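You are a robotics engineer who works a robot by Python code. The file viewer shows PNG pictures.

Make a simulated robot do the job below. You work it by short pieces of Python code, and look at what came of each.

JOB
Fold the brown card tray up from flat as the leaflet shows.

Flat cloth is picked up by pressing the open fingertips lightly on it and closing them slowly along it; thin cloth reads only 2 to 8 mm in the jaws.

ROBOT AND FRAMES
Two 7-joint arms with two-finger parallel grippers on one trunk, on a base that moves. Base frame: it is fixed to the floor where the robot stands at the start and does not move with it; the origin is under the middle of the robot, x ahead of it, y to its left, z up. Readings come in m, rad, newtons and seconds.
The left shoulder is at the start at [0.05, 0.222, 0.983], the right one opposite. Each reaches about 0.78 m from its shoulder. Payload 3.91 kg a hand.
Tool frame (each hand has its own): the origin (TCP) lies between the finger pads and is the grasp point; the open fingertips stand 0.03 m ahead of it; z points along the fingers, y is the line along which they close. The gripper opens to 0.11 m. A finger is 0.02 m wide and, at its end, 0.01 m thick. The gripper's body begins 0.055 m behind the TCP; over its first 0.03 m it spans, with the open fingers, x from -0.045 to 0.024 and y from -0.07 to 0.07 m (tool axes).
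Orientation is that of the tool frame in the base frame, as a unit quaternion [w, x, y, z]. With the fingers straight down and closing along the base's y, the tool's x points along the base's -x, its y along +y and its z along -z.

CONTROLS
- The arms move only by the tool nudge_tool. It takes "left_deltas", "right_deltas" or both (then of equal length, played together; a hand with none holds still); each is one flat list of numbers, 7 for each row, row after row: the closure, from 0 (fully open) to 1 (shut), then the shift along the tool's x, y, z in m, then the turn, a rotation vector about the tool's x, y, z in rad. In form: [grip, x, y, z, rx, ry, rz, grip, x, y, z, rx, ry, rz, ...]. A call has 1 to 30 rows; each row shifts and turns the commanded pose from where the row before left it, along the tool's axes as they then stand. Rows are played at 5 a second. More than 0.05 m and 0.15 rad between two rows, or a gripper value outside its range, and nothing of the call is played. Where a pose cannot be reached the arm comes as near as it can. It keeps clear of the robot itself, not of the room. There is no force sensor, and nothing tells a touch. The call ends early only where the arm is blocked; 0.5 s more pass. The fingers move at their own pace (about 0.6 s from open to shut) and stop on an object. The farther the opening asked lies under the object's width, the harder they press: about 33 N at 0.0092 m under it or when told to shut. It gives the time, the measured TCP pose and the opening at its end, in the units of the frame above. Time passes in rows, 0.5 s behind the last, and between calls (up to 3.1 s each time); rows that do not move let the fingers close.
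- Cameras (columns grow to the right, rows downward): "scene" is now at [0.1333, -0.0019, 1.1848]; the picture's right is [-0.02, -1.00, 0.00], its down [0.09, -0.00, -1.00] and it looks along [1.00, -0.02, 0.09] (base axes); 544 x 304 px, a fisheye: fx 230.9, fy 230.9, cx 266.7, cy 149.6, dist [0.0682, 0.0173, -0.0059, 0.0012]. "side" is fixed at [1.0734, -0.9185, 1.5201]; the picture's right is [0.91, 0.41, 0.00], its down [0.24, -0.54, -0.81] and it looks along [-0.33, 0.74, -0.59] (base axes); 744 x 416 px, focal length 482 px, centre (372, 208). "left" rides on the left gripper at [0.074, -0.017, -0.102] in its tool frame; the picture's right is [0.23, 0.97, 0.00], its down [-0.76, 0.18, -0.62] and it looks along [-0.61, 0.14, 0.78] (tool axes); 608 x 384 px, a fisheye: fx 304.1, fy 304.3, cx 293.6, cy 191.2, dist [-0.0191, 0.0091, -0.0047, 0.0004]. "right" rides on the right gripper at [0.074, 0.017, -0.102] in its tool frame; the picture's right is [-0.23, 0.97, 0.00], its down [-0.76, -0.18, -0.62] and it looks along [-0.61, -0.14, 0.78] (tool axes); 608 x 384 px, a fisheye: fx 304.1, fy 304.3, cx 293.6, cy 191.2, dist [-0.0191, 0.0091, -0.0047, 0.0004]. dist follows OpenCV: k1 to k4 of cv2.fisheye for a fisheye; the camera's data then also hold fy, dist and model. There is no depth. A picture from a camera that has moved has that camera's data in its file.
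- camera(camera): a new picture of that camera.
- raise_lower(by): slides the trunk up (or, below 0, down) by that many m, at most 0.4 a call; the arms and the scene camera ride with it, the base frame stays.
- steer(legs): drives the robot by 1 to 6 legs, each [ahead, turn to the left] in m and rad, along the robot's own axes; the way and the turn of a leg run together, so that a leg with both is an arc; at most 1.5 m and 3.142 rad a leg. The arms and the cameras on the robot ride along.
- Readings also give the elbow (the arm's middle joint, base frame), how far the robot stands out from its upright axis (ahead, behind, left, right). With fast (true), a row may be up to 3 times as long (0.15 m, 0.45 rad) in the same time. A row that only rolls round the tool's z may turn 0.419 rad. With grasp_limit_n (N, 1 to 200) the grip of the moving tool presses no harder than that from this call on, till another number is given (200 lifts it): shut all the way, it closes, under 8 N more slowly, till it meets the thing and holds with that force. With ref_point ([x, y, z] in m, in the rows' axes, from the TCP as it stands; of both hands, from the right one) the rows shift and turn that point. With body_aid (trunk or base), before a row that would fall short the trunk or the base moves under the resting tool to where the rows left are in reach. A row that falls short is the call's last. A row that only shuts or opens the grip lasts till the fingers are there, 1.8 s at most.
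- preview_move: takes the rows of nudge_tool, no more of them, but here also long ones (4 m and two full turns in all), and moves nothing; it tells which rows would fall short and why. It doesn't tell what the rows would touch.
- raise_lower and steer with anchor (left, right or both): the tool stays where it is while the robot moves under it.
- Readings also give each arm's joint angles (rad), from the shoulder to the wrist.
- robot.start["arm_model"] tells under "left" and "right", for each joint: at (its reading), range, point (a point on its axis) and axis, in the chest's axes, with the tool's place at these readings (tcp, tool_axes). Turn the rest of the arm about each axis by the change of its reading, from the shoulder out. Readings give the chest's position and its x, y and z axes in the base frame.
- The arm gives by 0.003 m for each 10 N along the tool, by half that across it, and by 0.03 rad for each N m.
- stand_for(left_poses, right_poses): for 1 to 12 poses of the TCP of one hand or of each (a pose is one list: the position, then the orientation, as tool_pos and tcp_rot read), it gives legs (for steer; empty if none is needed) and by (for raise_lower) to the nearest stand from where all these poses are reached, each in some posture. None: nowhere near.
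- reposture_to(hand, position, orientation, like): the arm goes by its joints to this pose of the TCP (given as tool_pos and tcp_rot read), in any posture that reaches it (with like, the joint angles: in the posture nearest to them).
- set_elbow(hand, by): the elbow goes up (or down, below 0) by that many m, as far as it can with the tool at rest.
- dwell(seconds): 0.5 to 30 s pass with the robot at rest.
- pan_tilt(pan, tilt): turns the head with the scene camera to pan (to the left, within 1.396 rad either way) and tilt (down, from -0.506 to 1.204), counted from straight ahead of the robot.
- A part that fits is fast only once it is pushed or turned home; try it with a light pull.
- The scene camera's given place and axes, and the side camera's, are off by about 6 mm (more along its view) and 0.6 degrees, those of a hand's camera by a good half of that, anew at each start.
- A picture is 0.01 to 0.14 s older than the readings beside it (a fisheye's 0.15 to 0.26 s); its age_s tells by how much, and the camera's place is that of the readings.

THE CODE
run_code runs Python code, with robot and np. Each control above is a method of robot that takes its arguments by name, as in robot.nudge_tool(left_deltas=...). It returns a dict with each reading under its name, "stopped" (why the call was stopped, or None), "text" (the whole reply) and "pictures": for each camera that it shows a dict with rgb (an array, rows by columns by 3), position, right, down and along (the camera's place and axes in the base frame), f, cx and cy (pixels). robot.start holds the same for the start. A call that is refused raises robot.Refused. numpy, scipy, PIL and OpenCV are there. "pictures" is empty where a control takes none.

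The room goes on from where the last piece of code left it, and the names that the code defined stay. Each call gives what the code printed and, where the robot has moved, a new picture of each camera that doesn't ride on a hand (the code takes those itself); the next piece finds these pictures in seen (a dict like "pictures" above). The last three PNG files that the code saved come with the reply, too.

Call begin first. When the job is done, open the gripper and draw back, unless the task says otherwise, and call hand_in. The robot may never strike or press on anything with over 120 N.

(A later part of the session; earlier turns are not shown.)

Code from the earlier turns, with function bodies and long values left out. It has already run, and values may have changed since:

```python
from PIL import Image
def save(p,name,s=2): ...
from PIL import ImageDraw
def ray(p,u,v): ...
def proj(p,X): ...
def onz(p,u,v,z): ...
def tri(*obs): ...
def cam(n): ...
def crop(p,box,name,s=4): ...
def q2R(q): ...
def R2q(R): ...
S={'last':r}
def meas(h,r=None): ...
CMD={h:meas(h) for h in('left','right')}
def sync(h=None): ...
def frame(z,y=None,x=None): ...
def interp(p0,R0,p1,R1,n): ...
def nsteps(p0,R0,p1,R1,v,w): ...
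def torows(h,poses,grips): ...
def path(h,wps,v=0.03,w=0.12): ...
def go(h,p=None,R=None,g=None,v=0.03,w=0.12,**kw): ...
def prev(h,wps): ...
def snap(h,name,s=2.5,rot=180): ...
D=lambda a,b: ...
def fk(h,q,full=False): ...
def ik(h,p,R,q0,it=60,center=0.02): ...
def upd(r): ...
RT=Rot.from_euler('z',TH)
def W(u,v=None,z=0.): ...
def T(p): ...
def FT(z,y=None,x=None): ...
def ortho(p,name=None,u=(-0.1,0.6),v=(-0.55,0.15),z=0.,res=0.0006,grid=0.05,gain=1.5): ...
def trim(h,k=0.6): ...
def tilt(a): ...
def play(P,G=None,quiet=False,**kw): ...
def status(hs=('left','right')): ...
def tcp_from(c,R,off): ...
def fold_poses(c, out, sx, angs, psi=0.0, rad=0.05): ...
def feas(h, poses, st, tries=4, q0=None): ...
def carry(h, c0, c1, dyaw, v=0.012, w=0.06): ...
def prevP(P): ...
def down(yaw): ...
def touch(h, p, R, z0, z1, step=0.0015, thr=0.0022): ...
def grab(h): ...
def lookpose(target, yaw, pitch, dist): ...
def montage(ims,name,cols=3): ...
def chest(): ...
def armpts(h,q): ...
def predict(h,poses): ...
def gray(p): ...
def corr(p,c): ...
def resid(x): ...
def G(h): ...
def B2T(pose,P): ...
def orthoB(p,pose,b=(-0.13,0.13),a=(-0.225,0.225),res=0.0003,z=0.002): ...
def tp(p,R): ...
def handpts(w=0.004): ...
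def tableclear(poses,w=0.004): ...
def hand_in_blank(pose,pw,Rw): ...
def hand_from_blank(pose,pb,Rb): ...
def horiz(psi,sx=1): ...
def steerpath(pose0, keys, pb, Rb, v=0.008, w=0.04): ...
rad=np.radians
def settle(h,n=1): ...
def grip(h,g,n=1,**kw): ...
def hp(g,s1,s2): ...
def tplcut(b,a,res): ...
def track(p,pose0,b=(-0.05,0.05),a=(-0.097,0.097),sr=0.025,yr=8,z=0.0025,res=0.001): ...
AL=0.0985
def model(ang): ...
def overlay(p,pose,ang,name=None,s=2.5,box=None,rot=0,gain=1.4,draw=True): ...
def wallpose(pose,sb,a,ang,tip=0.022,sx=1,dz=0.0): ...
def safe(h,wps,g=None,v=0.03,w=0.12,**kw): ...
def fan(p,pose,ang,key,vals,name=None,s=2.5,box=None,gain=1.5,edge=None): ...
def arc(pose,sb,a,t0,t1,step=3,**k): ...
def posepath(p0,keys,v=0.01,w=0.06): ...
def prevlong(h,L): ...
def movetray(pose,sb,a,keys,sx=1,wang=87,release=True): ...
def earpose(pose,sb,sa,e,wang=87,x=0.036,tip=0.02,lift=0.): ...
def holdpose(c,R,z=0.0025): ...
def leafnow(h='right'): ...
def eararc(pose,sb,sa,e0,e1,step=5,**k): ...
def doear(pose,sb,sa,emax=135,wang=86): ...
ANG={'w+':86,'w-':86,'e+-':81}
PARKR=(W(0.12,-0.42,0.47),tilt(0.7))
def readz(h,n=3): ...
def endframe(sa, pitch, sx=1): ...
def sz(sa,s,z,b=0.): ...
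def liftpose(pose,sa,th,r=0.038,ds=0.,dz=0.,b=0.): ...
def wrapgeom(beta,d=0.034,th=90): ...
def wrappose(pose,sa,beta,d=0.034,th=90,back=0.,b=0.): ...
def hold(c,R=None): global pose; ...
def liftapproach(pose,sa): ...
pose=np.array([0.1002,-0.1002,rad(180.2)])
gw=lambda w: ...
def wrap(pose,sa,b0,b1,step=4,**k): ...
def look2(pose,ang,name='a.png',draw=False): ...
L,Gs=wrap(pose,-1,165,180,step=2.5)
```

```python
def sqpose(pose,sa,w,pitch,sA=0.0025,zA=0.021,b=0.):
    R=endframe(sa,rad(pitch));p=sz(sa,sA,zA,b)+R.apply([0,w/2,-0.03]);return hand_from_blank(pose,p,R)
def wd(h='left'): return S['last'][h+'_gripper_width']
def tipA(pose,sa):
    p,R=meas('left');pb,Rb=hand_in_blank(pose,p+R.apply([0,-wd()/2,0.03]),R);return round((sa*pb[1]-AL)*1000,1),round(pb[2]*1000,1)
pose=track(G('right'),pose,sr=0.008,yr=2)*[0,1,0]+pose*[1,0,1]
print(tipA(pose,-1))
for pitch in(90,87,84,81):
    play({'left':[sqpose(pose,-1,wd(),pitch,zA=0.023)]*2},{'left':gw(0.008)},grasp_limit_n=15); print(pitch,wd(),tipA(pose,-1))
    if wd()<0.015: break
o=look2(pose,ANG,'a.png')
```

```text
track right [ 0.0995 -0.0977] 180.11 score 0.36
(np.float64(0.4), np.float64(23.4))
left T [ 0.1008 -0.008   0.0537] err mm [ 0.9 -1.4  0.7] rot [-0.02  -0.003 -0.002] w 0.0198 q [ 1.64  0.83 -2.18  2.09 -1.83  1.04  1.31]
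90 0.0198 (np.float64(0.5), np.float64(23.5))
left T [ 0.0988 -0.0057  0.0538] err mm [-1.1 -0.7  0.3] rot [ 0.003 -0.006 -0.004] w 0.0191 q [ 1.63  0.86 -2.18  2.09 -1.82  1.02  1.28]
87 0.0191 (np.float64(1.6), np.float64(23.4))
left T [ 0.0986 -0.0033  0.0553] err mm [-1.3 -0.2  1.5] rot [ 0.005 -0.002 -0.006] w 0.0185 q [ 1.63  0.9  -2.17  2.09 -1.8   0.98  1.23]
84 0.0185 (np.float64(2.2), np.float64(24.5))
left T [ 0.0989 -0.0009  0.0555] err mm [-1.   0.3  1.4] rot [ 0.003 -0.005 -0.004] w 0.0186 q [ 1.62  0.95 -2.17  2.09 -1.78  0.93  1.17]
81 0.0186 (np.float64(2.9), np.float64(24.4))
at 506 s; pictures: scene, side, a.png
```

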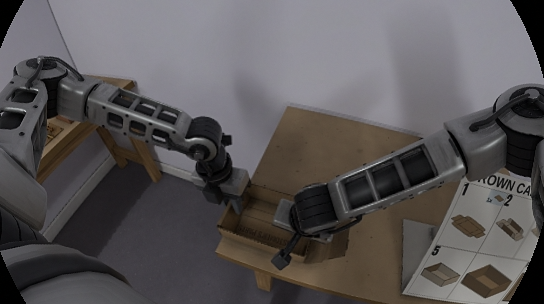

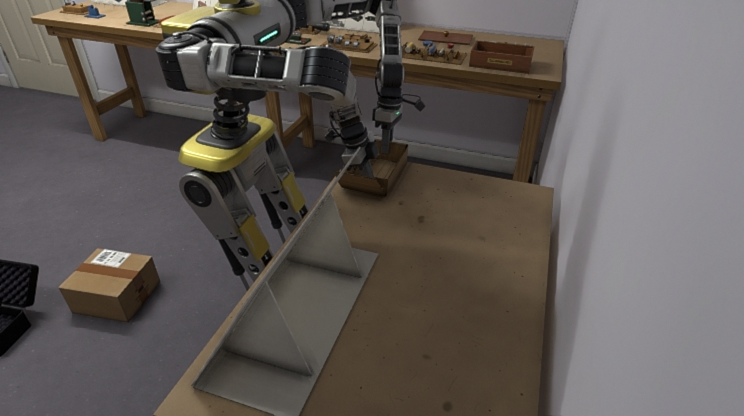

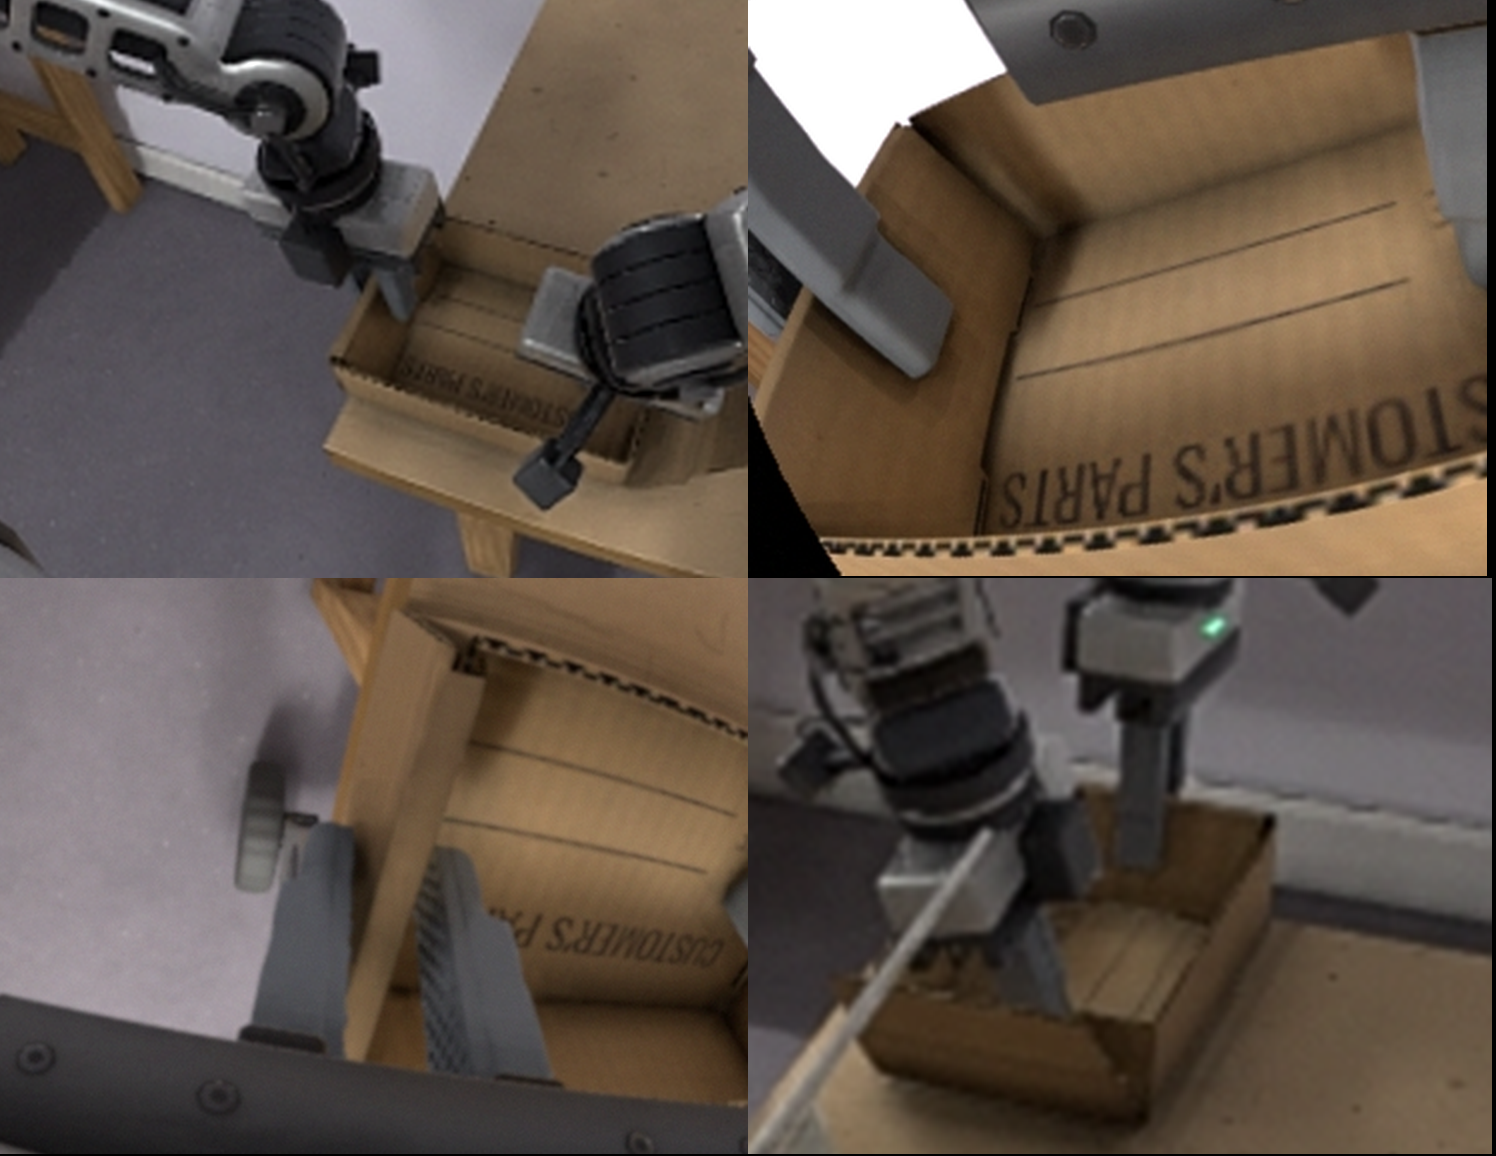

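```python
p,pR,pL=o
psR=track(pR,pose,sr=0.008,yr=2,a=(-0.07,0.06)); psL=track(pL,pose,sr=0.008,yr=2,a=(-0.07,0.06))
def orthoBI(p,pose,b,a,res=0.00015,z=0.0025,gain=1.8,grid=0.01):
    I=Image.fromarray(np.clip(orthoB(p,pose,b,a,res,z)*gain,0,255).astype(np.uint8));d=ImageDraw.Draw(I)
    for aa in np.arange(np.ceil(a[0]/grid)*grid,a[1],grid):
        x=(a[1]-aa)/res;d.text((x-10,2),'%.0f'%(aa*1000),fill=(255,255,0))
        for bb in np.arange(np.ceil(b[0]/grid)*grid,b[1],grid):
            y=(b[1]-bb)/res;d.line([x-2,y,x+2,y],fill=(0,255,255));d.line([x,y-2,x,y+2],fill=(0,255,255))
    for bb in np.arange(np.ceil(b[0]/grid)*grid,b[1],grid): d.text((2,(b[1]-bb)/res-5),'%.0f'%(bb*1000),fill=(255,255,0))
    return I
montage([orthoBI(pR,psR,(-0.07,0.07),(-0.11,-0.03)),overlay(pL,psL,{**ANG,'E-':90,'S-':80,'F-':85},s=6,box=(280,0,400,155),gain=2),overlay(pR,psR,{**ANG,'E-':90,'S-':80,'F-':85},s=6,box=(450,130,580,240),rot=180,gain=2)],'a.png',3)
```

```text
track right [ 0.0992 -0.0961] 180.21 score 0.62
track left [ 0.1001 -0.0957] 180.23 score 0.73
at 506 s; pictures: none, as the robot has not moved
```

View /workdir/runs/start0/a.png

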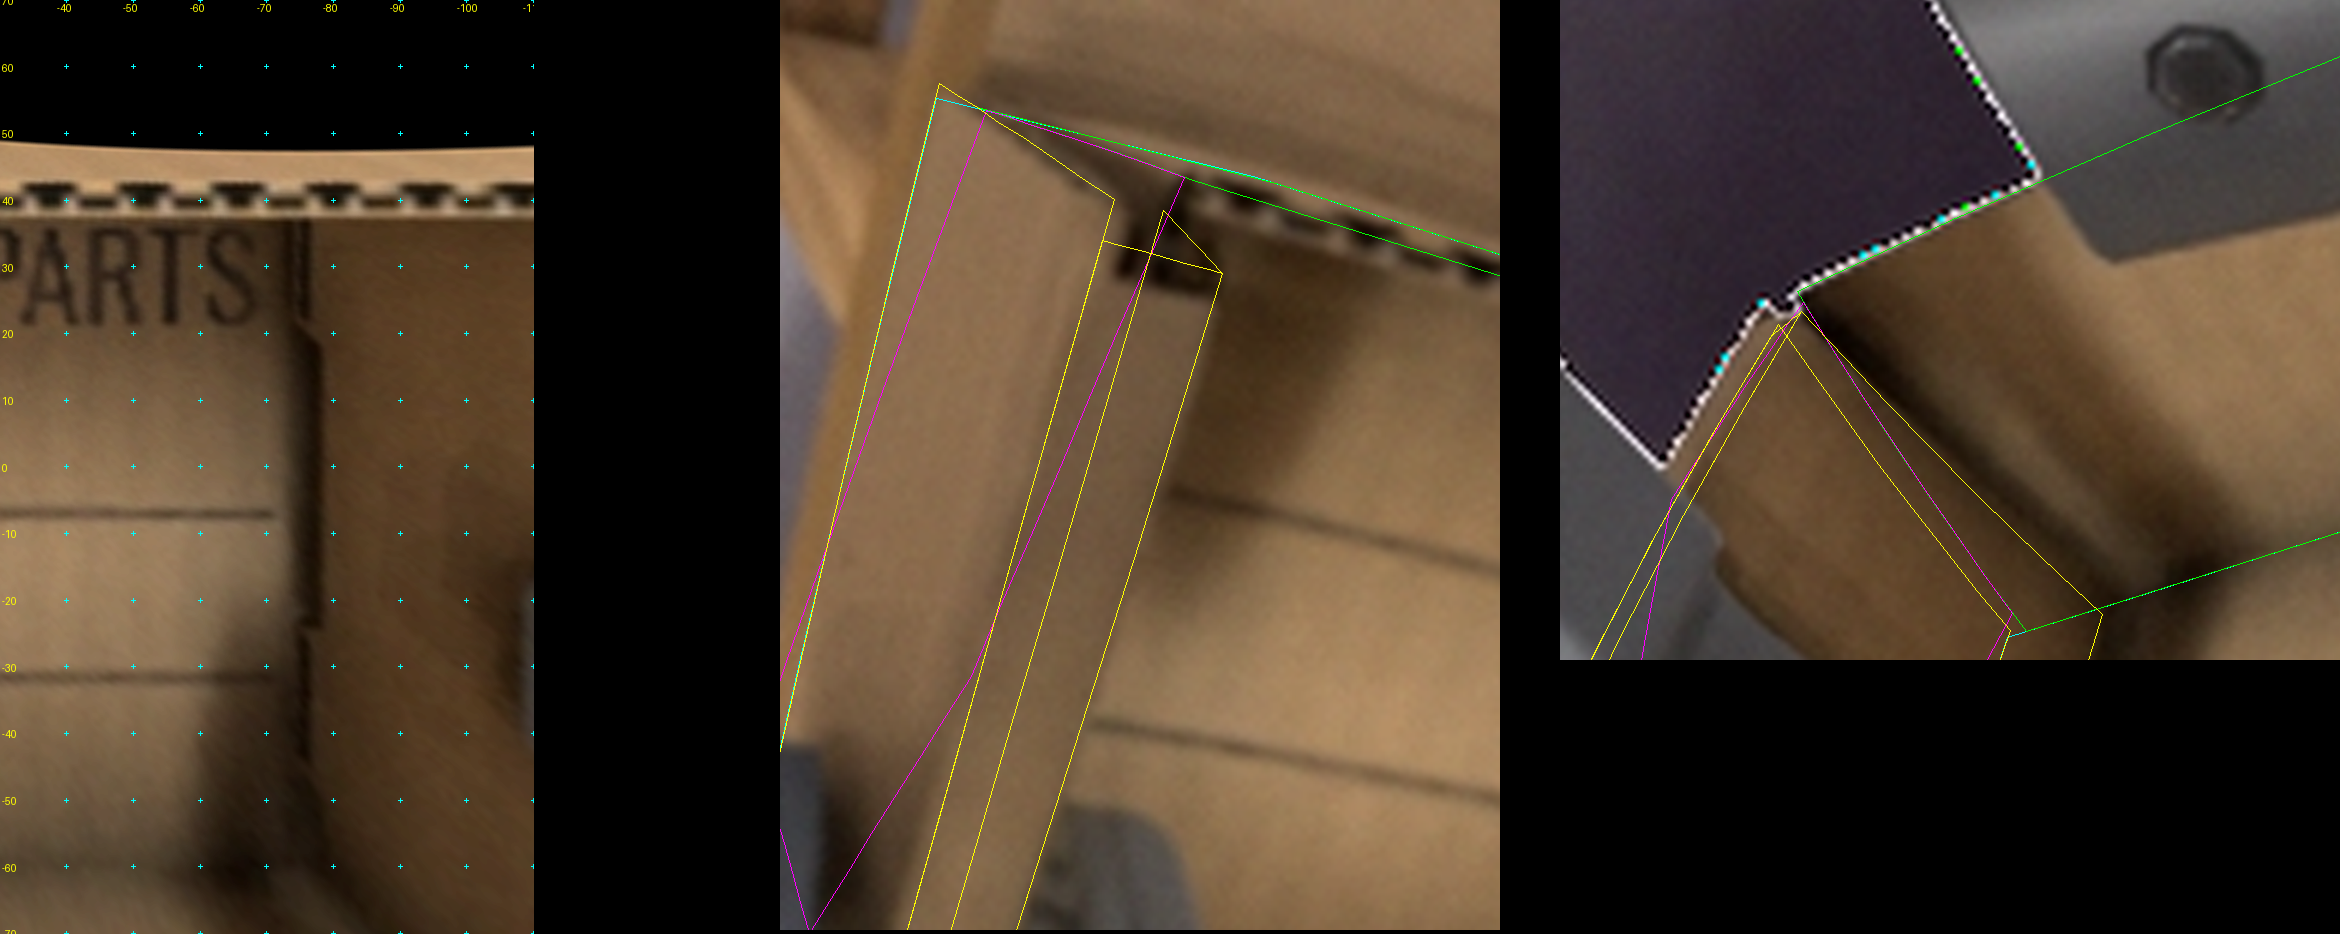

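```python
pose=np.array([0.0997,-0.096,rad(180.2)])
print(tipA(pose,-1))
trim('left',0.5)
L=[];Gs=[]
for pitch in(84,87,90): L.append(sqpose(pose,-1,0.023,pitch,sA=0.002,zA=0.023));Gs.append(gw(0.023))
for z in np.arange(0.021,0.0055,-0.0015):
    w=0.023+(0.023-z)*0.33;L.append(sqpose(pose,-1,w,90,sA=0.002,zA=z));Gs.append(gw(w))
play({'left':L},{'left':Gs},grasp_limit_n=20); print(tipA(pose,-1))
o=look2(pose,ANG,'a.png')
```

```text
(np.float64(1.2), np.float64(24.4))
left T [ 0.0988 -0.0088  0.0349] err mm [-0.6  1.  -1.1] rot [-0.004  0.008 -0.   ] w 0.0286 q [ 1.58  0.79 -2.18  2.05 -1.86  1.04  1.33]
(np.float64(2.9), np.float64(4.8))
at 509 s; pictures: scene, side, a.png
```

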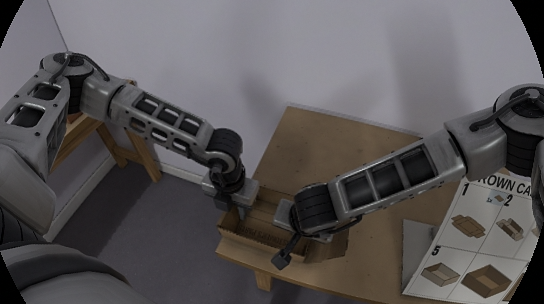

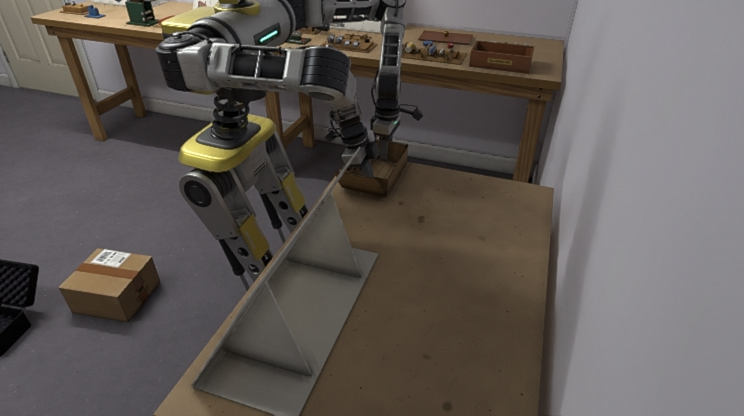

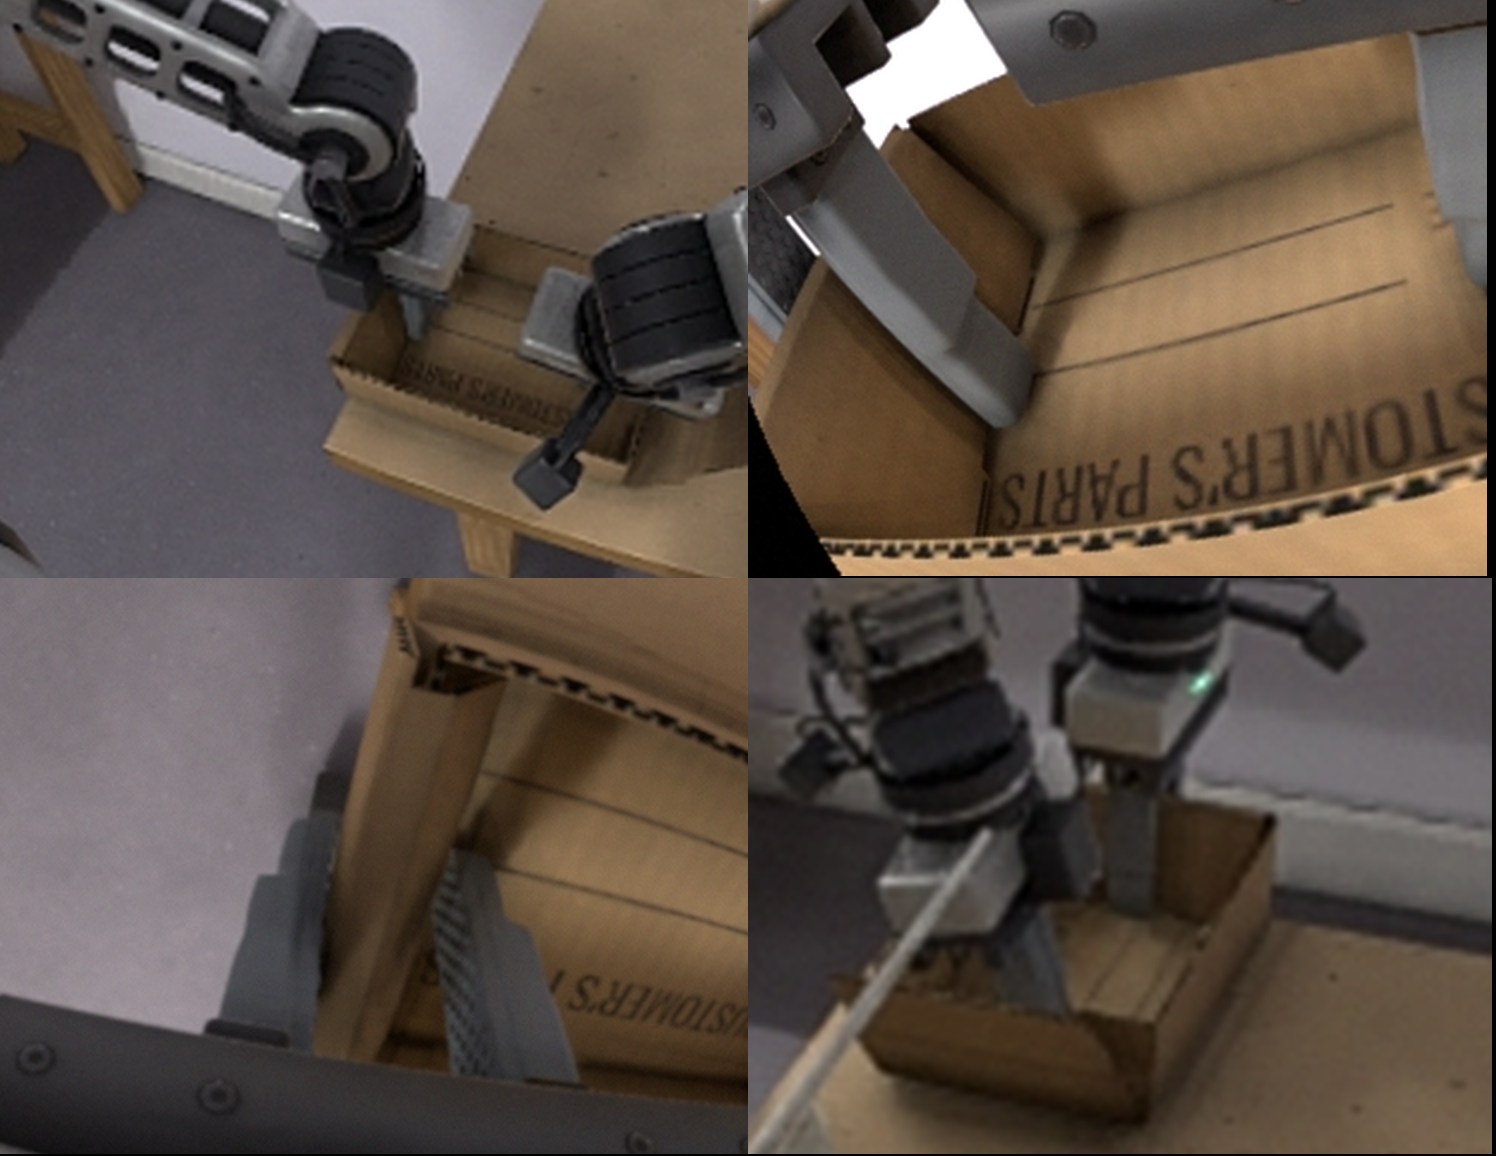

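```python
def squeeze(pose,sa,w_end=0.0105,step=0.0035,lim=20,z0=0.006,dz=0.0003,sA=0.002):
    z=z0;stall=0
    for i in range(9):
        w0=wd();wt=max(w_end,w0-step)
        play({'left':[sqpose(pose,sa,(w0+wt)/2,90,sA=sA,zA=z),sqpose(pose,sa,wt,90,sA=sA,zA=z)]},{'left':gw(min(wt,w0-0.0031)-0.0025*stall)},grasp_limit_n=lim,quiet=True)
        e=np.round(RT.inv().apply(meas('left')[0]-CMD['left'][0])*1000,1);print('w',w0,'->',wd(),'tipA',tipA(pose,sa),'err',e)
        z+=dz
        if wd()<w_end+0.001: break
        stall=stall+1 if w0-wd()<0.001 else 0
        if stall>2: break
squeeze(pose,-1)
o=look2(pose,ANG,'a.png')
```

```text
w 0.0286 -> 0.0268 tipA (np.float64(1.2), np.float64(4.6)) err [ 0.1 -1.4 -1.3]
w 0.0268 -> 0.025 tipA (np.float64(3.4), np.float64(4.3)) err [ 1.   0.8 -1.9]
w 0.025 -> 0.0232 tipA (np.float64(2.9), np.float64(4.5)) err [ 0.9  0.3 -2. ]
w 0.0232 -> 0.0218 tipA (np.float64(2.1), np.float64(6.0)) err [ 0.4 -0.4 -0.7]
w 0.0218 -> 0.0204 tipA (np.float64(1.8), np.float64(5.8)) err [ 0.3 -0.9 -1.3]
w 0.0204 -> 0.0197 tipA (np.float64(1.9), np.float64(5.7)) err [ 0.4 -1.2 -1.7]
w 0.0197 -> 0.0168 tipA (np.float64(2.4), np.float64(7.0)) err [ 1.8  0.3 -0.7]
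w 0.0168 -> 0.0157 tipA (np.float64(1.9), np.float64(7.3)) err [ 0.9 -1.1 -0.7]
w 0.0157 -> 0.0144 tipA (np.float64(2.7), np.float64(6.9)) err [ 0.  -0.1 -1.4]
at 516 s; pictures: scene, side, a.png
```

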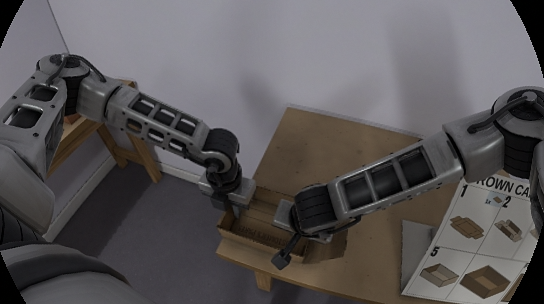

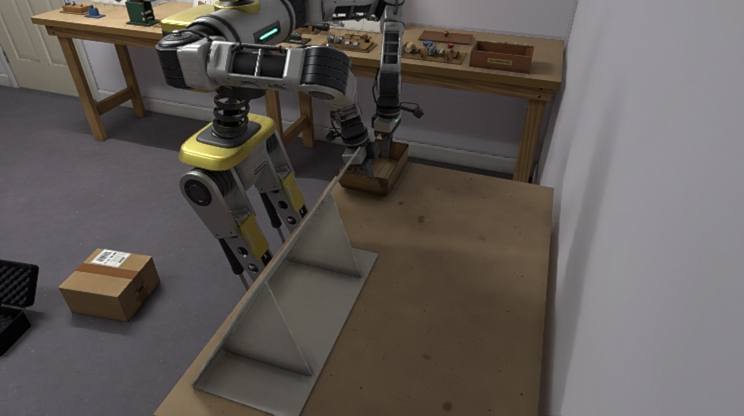

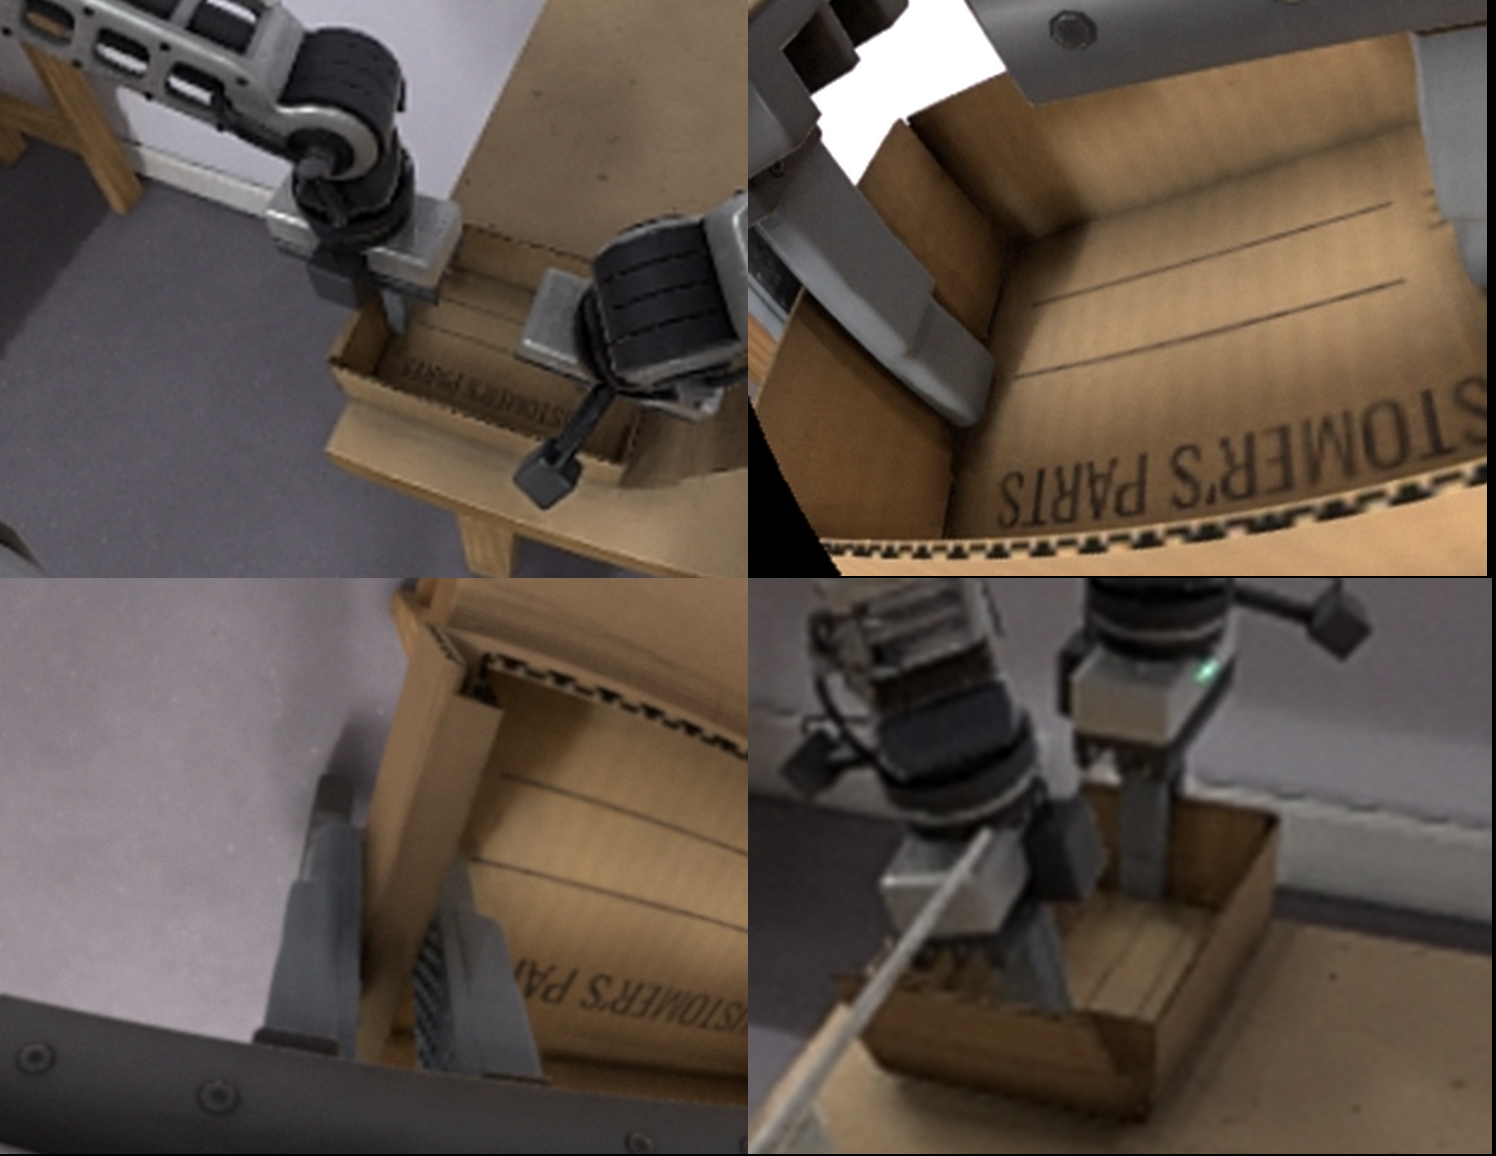

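```python
for wt in(0.0105,0.007,0.004):
    play({'left':[sqpose(pose,-1,max(wt+0.002,0.009),90,sA=0.002,zA=0.0075)]*2},{'left':gw(wt)},grasp_limit_n=20); print(wt,wd(),tipA(pose,-1))
    if wd()<0.009: break
o=look2(pose,ANG,'a.png')
psR=track(o[1],pose,sr=0.008,yr=2,a=(-0.07,0.06)); orthoBI(o[1],psR,(-0.07,0.05),(-0.11,-0.05)).save('b.png')
```

```text
left T [ 0.1009 -0.0015  0.0368] err mm [ 1.6  0.3 -0.7] rot [-0.008  0.002 -0.002] w 0.013 q [ 1.58  0.82 -2.19  2.04 -1.87  1.03  1.3 ]
0.0105 0.013 (np.float64(2.3), np.float64(6.7))
left T [0.1011 0.0008 0.0364] err mm [ 1.8  0.8 -1.1] rot [-0.002  0.006 -0.   ] w 0.0093 q [ 1.58  0.82 -2.19  2.04 -1.87  1.03  1.3 ]
0.007 0.0093 (np.float64(2.9), np.float64(6.4))
left T [0.101  0.0008 0.0364] err mm [ 1.7  0.8 -1.1] rot [-0.002  0.006 -0.   ] w 0.0087 q [ 1.58  0.82 -2.19  2.04 -1.87  1.03  1.3 ]
0.004 0.0087 (np.float64(2.6), np.float64(6.4))
track right [ 0.0995 -0.0939] 180.57 score 0.65
at 518 s; pictures: scene, side, a.png, b.png
```

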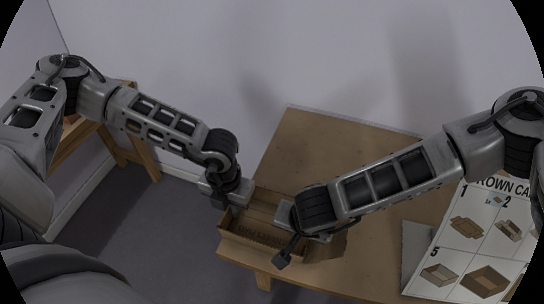

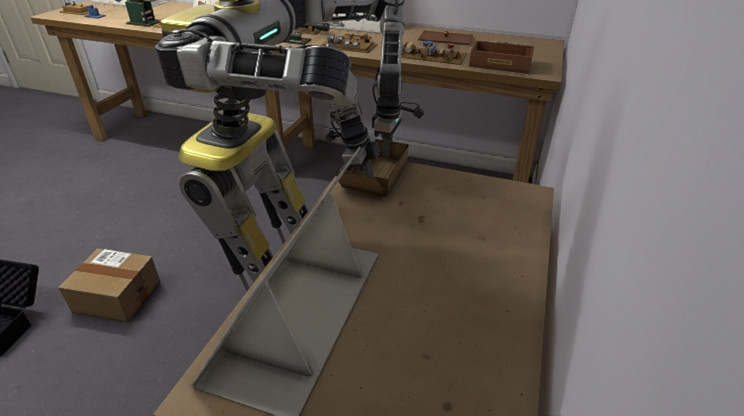

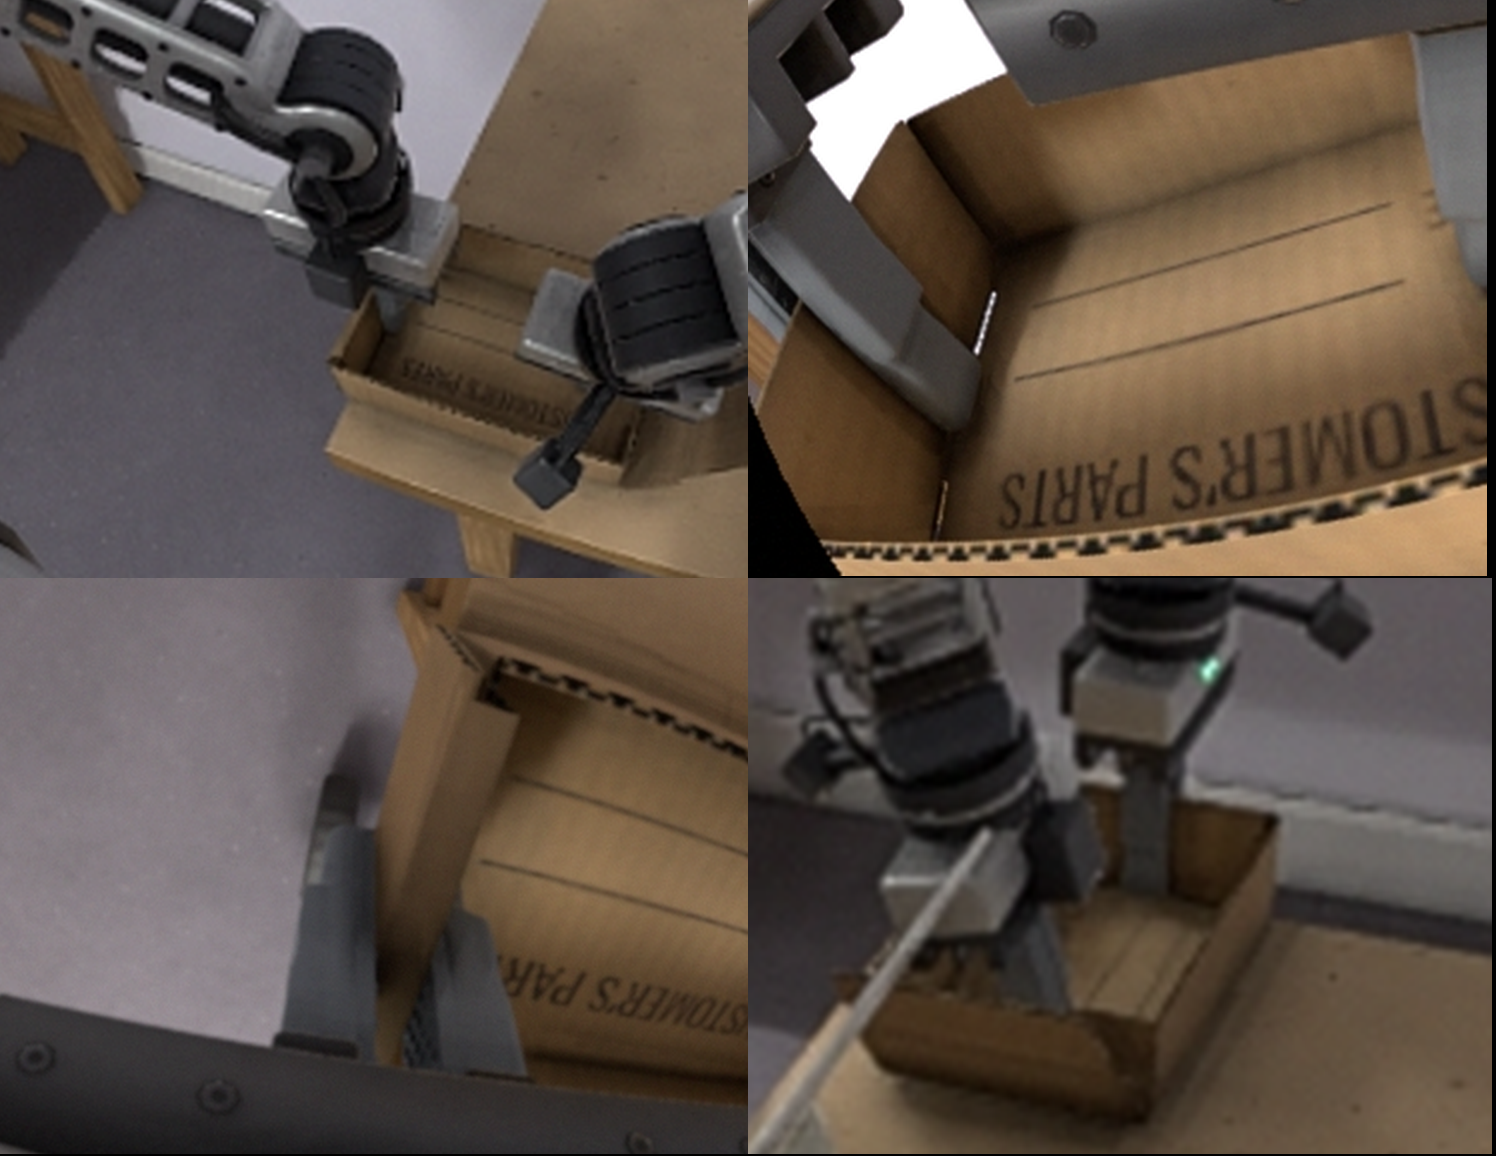

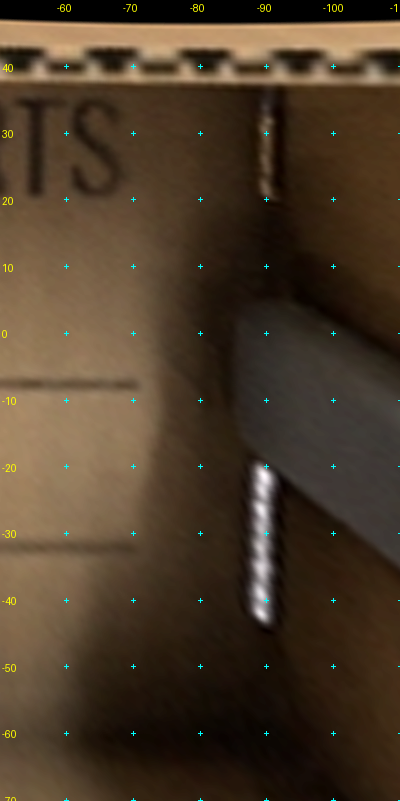

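```python
pose=np.array([0.0997,-0.0945,rad(180.4)])
ims=[]
for wt in(0.0125,0.017,0.028):
    play({'left':[sqpose(pose,-1,wt,90,sA=0.001+(wt-0.0125)*0.4,zA=0.0075)]*2},{'left':gw(wt)}); pR=G('right')
    ims.append(overlay(pR,pose,ANG,s=3,box=(420,0,608,240),rot=180,draw=False,gain=2.0))
montage(ims,'a.png',3)
psR=track(pR,pose,sr=0.008,yr=2,a=(-0.07,0.06)); pL=G('left')
montage([orthoBI(pR,psR,(-0.07,0.05),(-0.11,-0.05)),overlay(pL,pose,ANG,s=3.3,box=(200,0,440,240),draw=False,gain=1.8)],'b.png',2)
```

```text
left T [0.1011 0.0005 0.0365] err mm [ 2.   1.8 -1. ] rot [ 0.002  0.004 -0.004] w 0.0121 q [ 1.58  0.82 -2.19  2.04 -1.87  1.03  1.31]
left T [0.1006 0.0004 0.0361] err mm [ 1.5  2.1 -1.4] rot [ 0.002  0.002 -0.004] w 0.017 q [ 1.58  0.82 -2.19  2.04 -1.87  1.03  1.31]
left T [ 0.0988 -0.0015  0.0366] err mm [-0.2  1.3 -0.9] rot [ 0.002  0.002 -0.004] w 0.0281 q [ 1.57  0.82 -2.18  2.05 -1.88  1.03  1.32]
track right [ 0.0996 -0.0939] 180.58 score 0.64
at 520 s; pictures: scene, side, a.png, b.png
```

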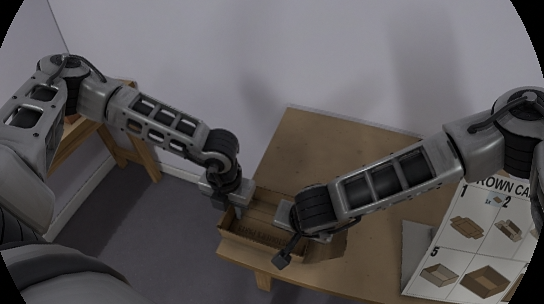

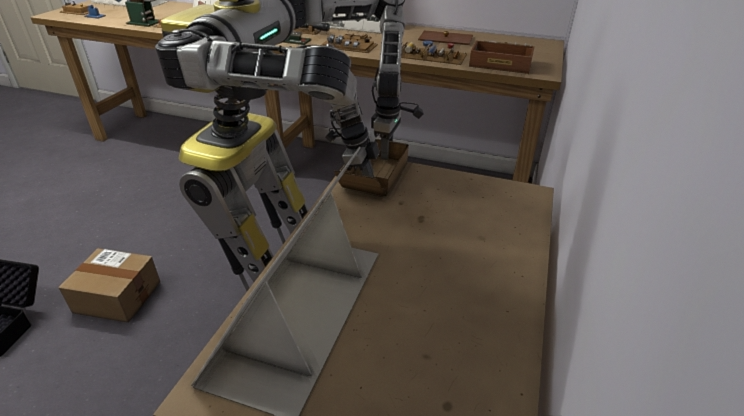

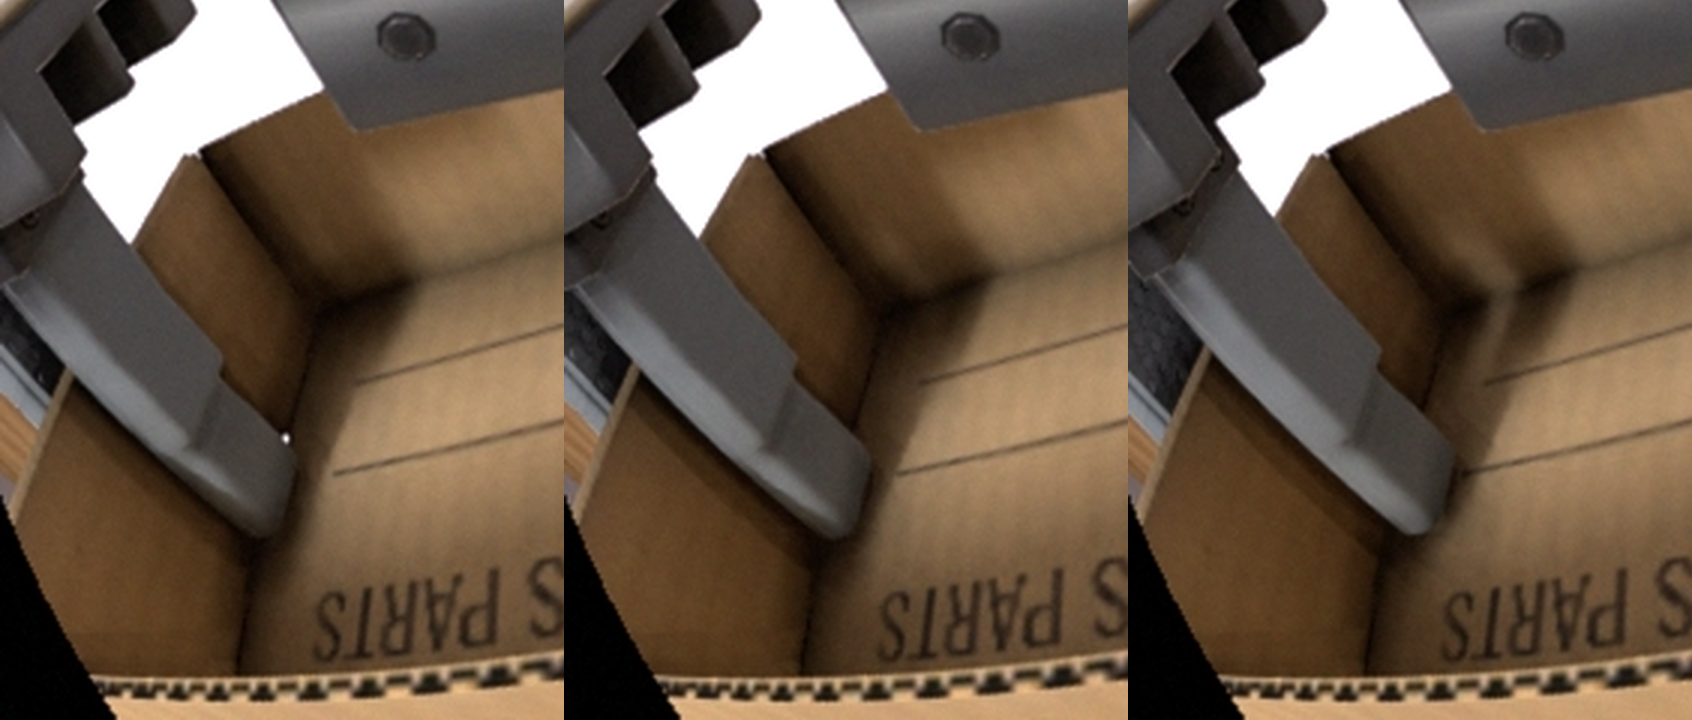

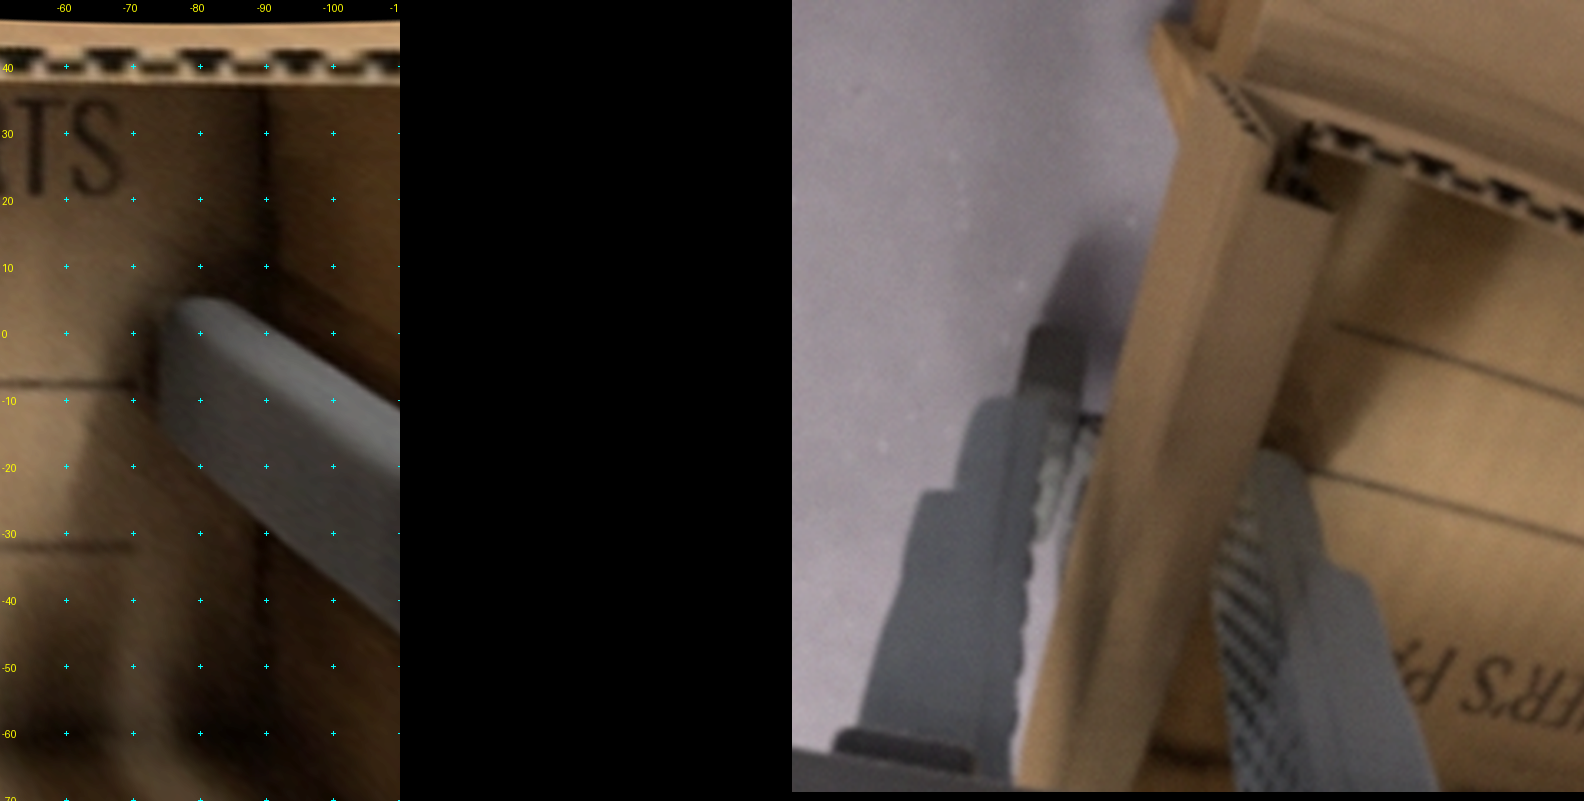

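```python
ANG.update({'E-':89,'S-':90,'F-':90,'e+-':89,'e--':89})
go('left',CMD['left'][0]+[0,0,0.09],v=0.012); trim('left')
safe('left',[(W(0.10,0.07,0.19),down(rad(150)))]); trim('left')
pR=G('right'); pose=track(pR,pose,sr=0.008,yr=2,a=(-0.07,0.06)); overlay(pR,pose,ANG,'a.png',3,box=(300,0,608,240),rot=180,gain=1.8)
go('right',CMD['right'][0]+[0,0,0.14],v=0.02); trim('right')
p_,R_=lookpose([0.10,-0.09,0.03],0,-0.3,0.23)
if safe('right',[(p_,R_)],g=0.0):
    trim('right'); robot.dwell(seconds=0.5); p=G('right'); pose=track(p,pose,a=(-0.075,0.085)); overlay(p,pose,ANG,'b.png',3,box=(60,0,560,260),rot=180)
safe('right',[(W(0.12,-0.28,0.33),tilt(0.4)),PARKR]); trim('right')
```

```text
left T [ 0.1006 -0.0032  0.1263] err mm [ 1.5 -0.4 -1.2] rot [ 0.002  0.002 -0.004] w 0.0281 q [ 1.76  0.9  -2.08  2.17 -1.68  1.21  1.26]
left T [0.0991 0.0717 0.1889] err mm [-0.9  1.7 -1.1] rot [ 0.002 -0.002  0.001] w 0.0281 q [ 1.93  1.2  -2.04  2.21 -1.55  1.39  0.45]
track right [ 0.0999 -0.0941] 180.64 score 0.67
right T [ 0.1002 -0.1591  0.1713] err mm [1.5 1.  0.2] rot [ 0.002  0.003 -0.003] w 0.0 q [ 1.94  0.11 -2.04  2.02 -1.71  0.98 -1.18]
right T [ 0.1207 -0.0911  0.1392] err mm [-1.5 -1.1 -0.8] rot [0.003 0.001 0.004] w 0.11 q [ 1.6  -0.16 -1.91  1.2  -1.12  1.34 -1.89]
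track right [ 0.0989 -0.0948] 180.15 score 0.91
right T [ 0.1199 -0.4201  0.471 ] err mm [-0.1 -0.1  1. ] rot [-0.001  0.001  0.002] w 0.11 q [ 2.6   1.09 -1.79  2.26 -1.4   1.53 -1.99]
at 531 s; pictures: scene, side, a.png, b.png
```

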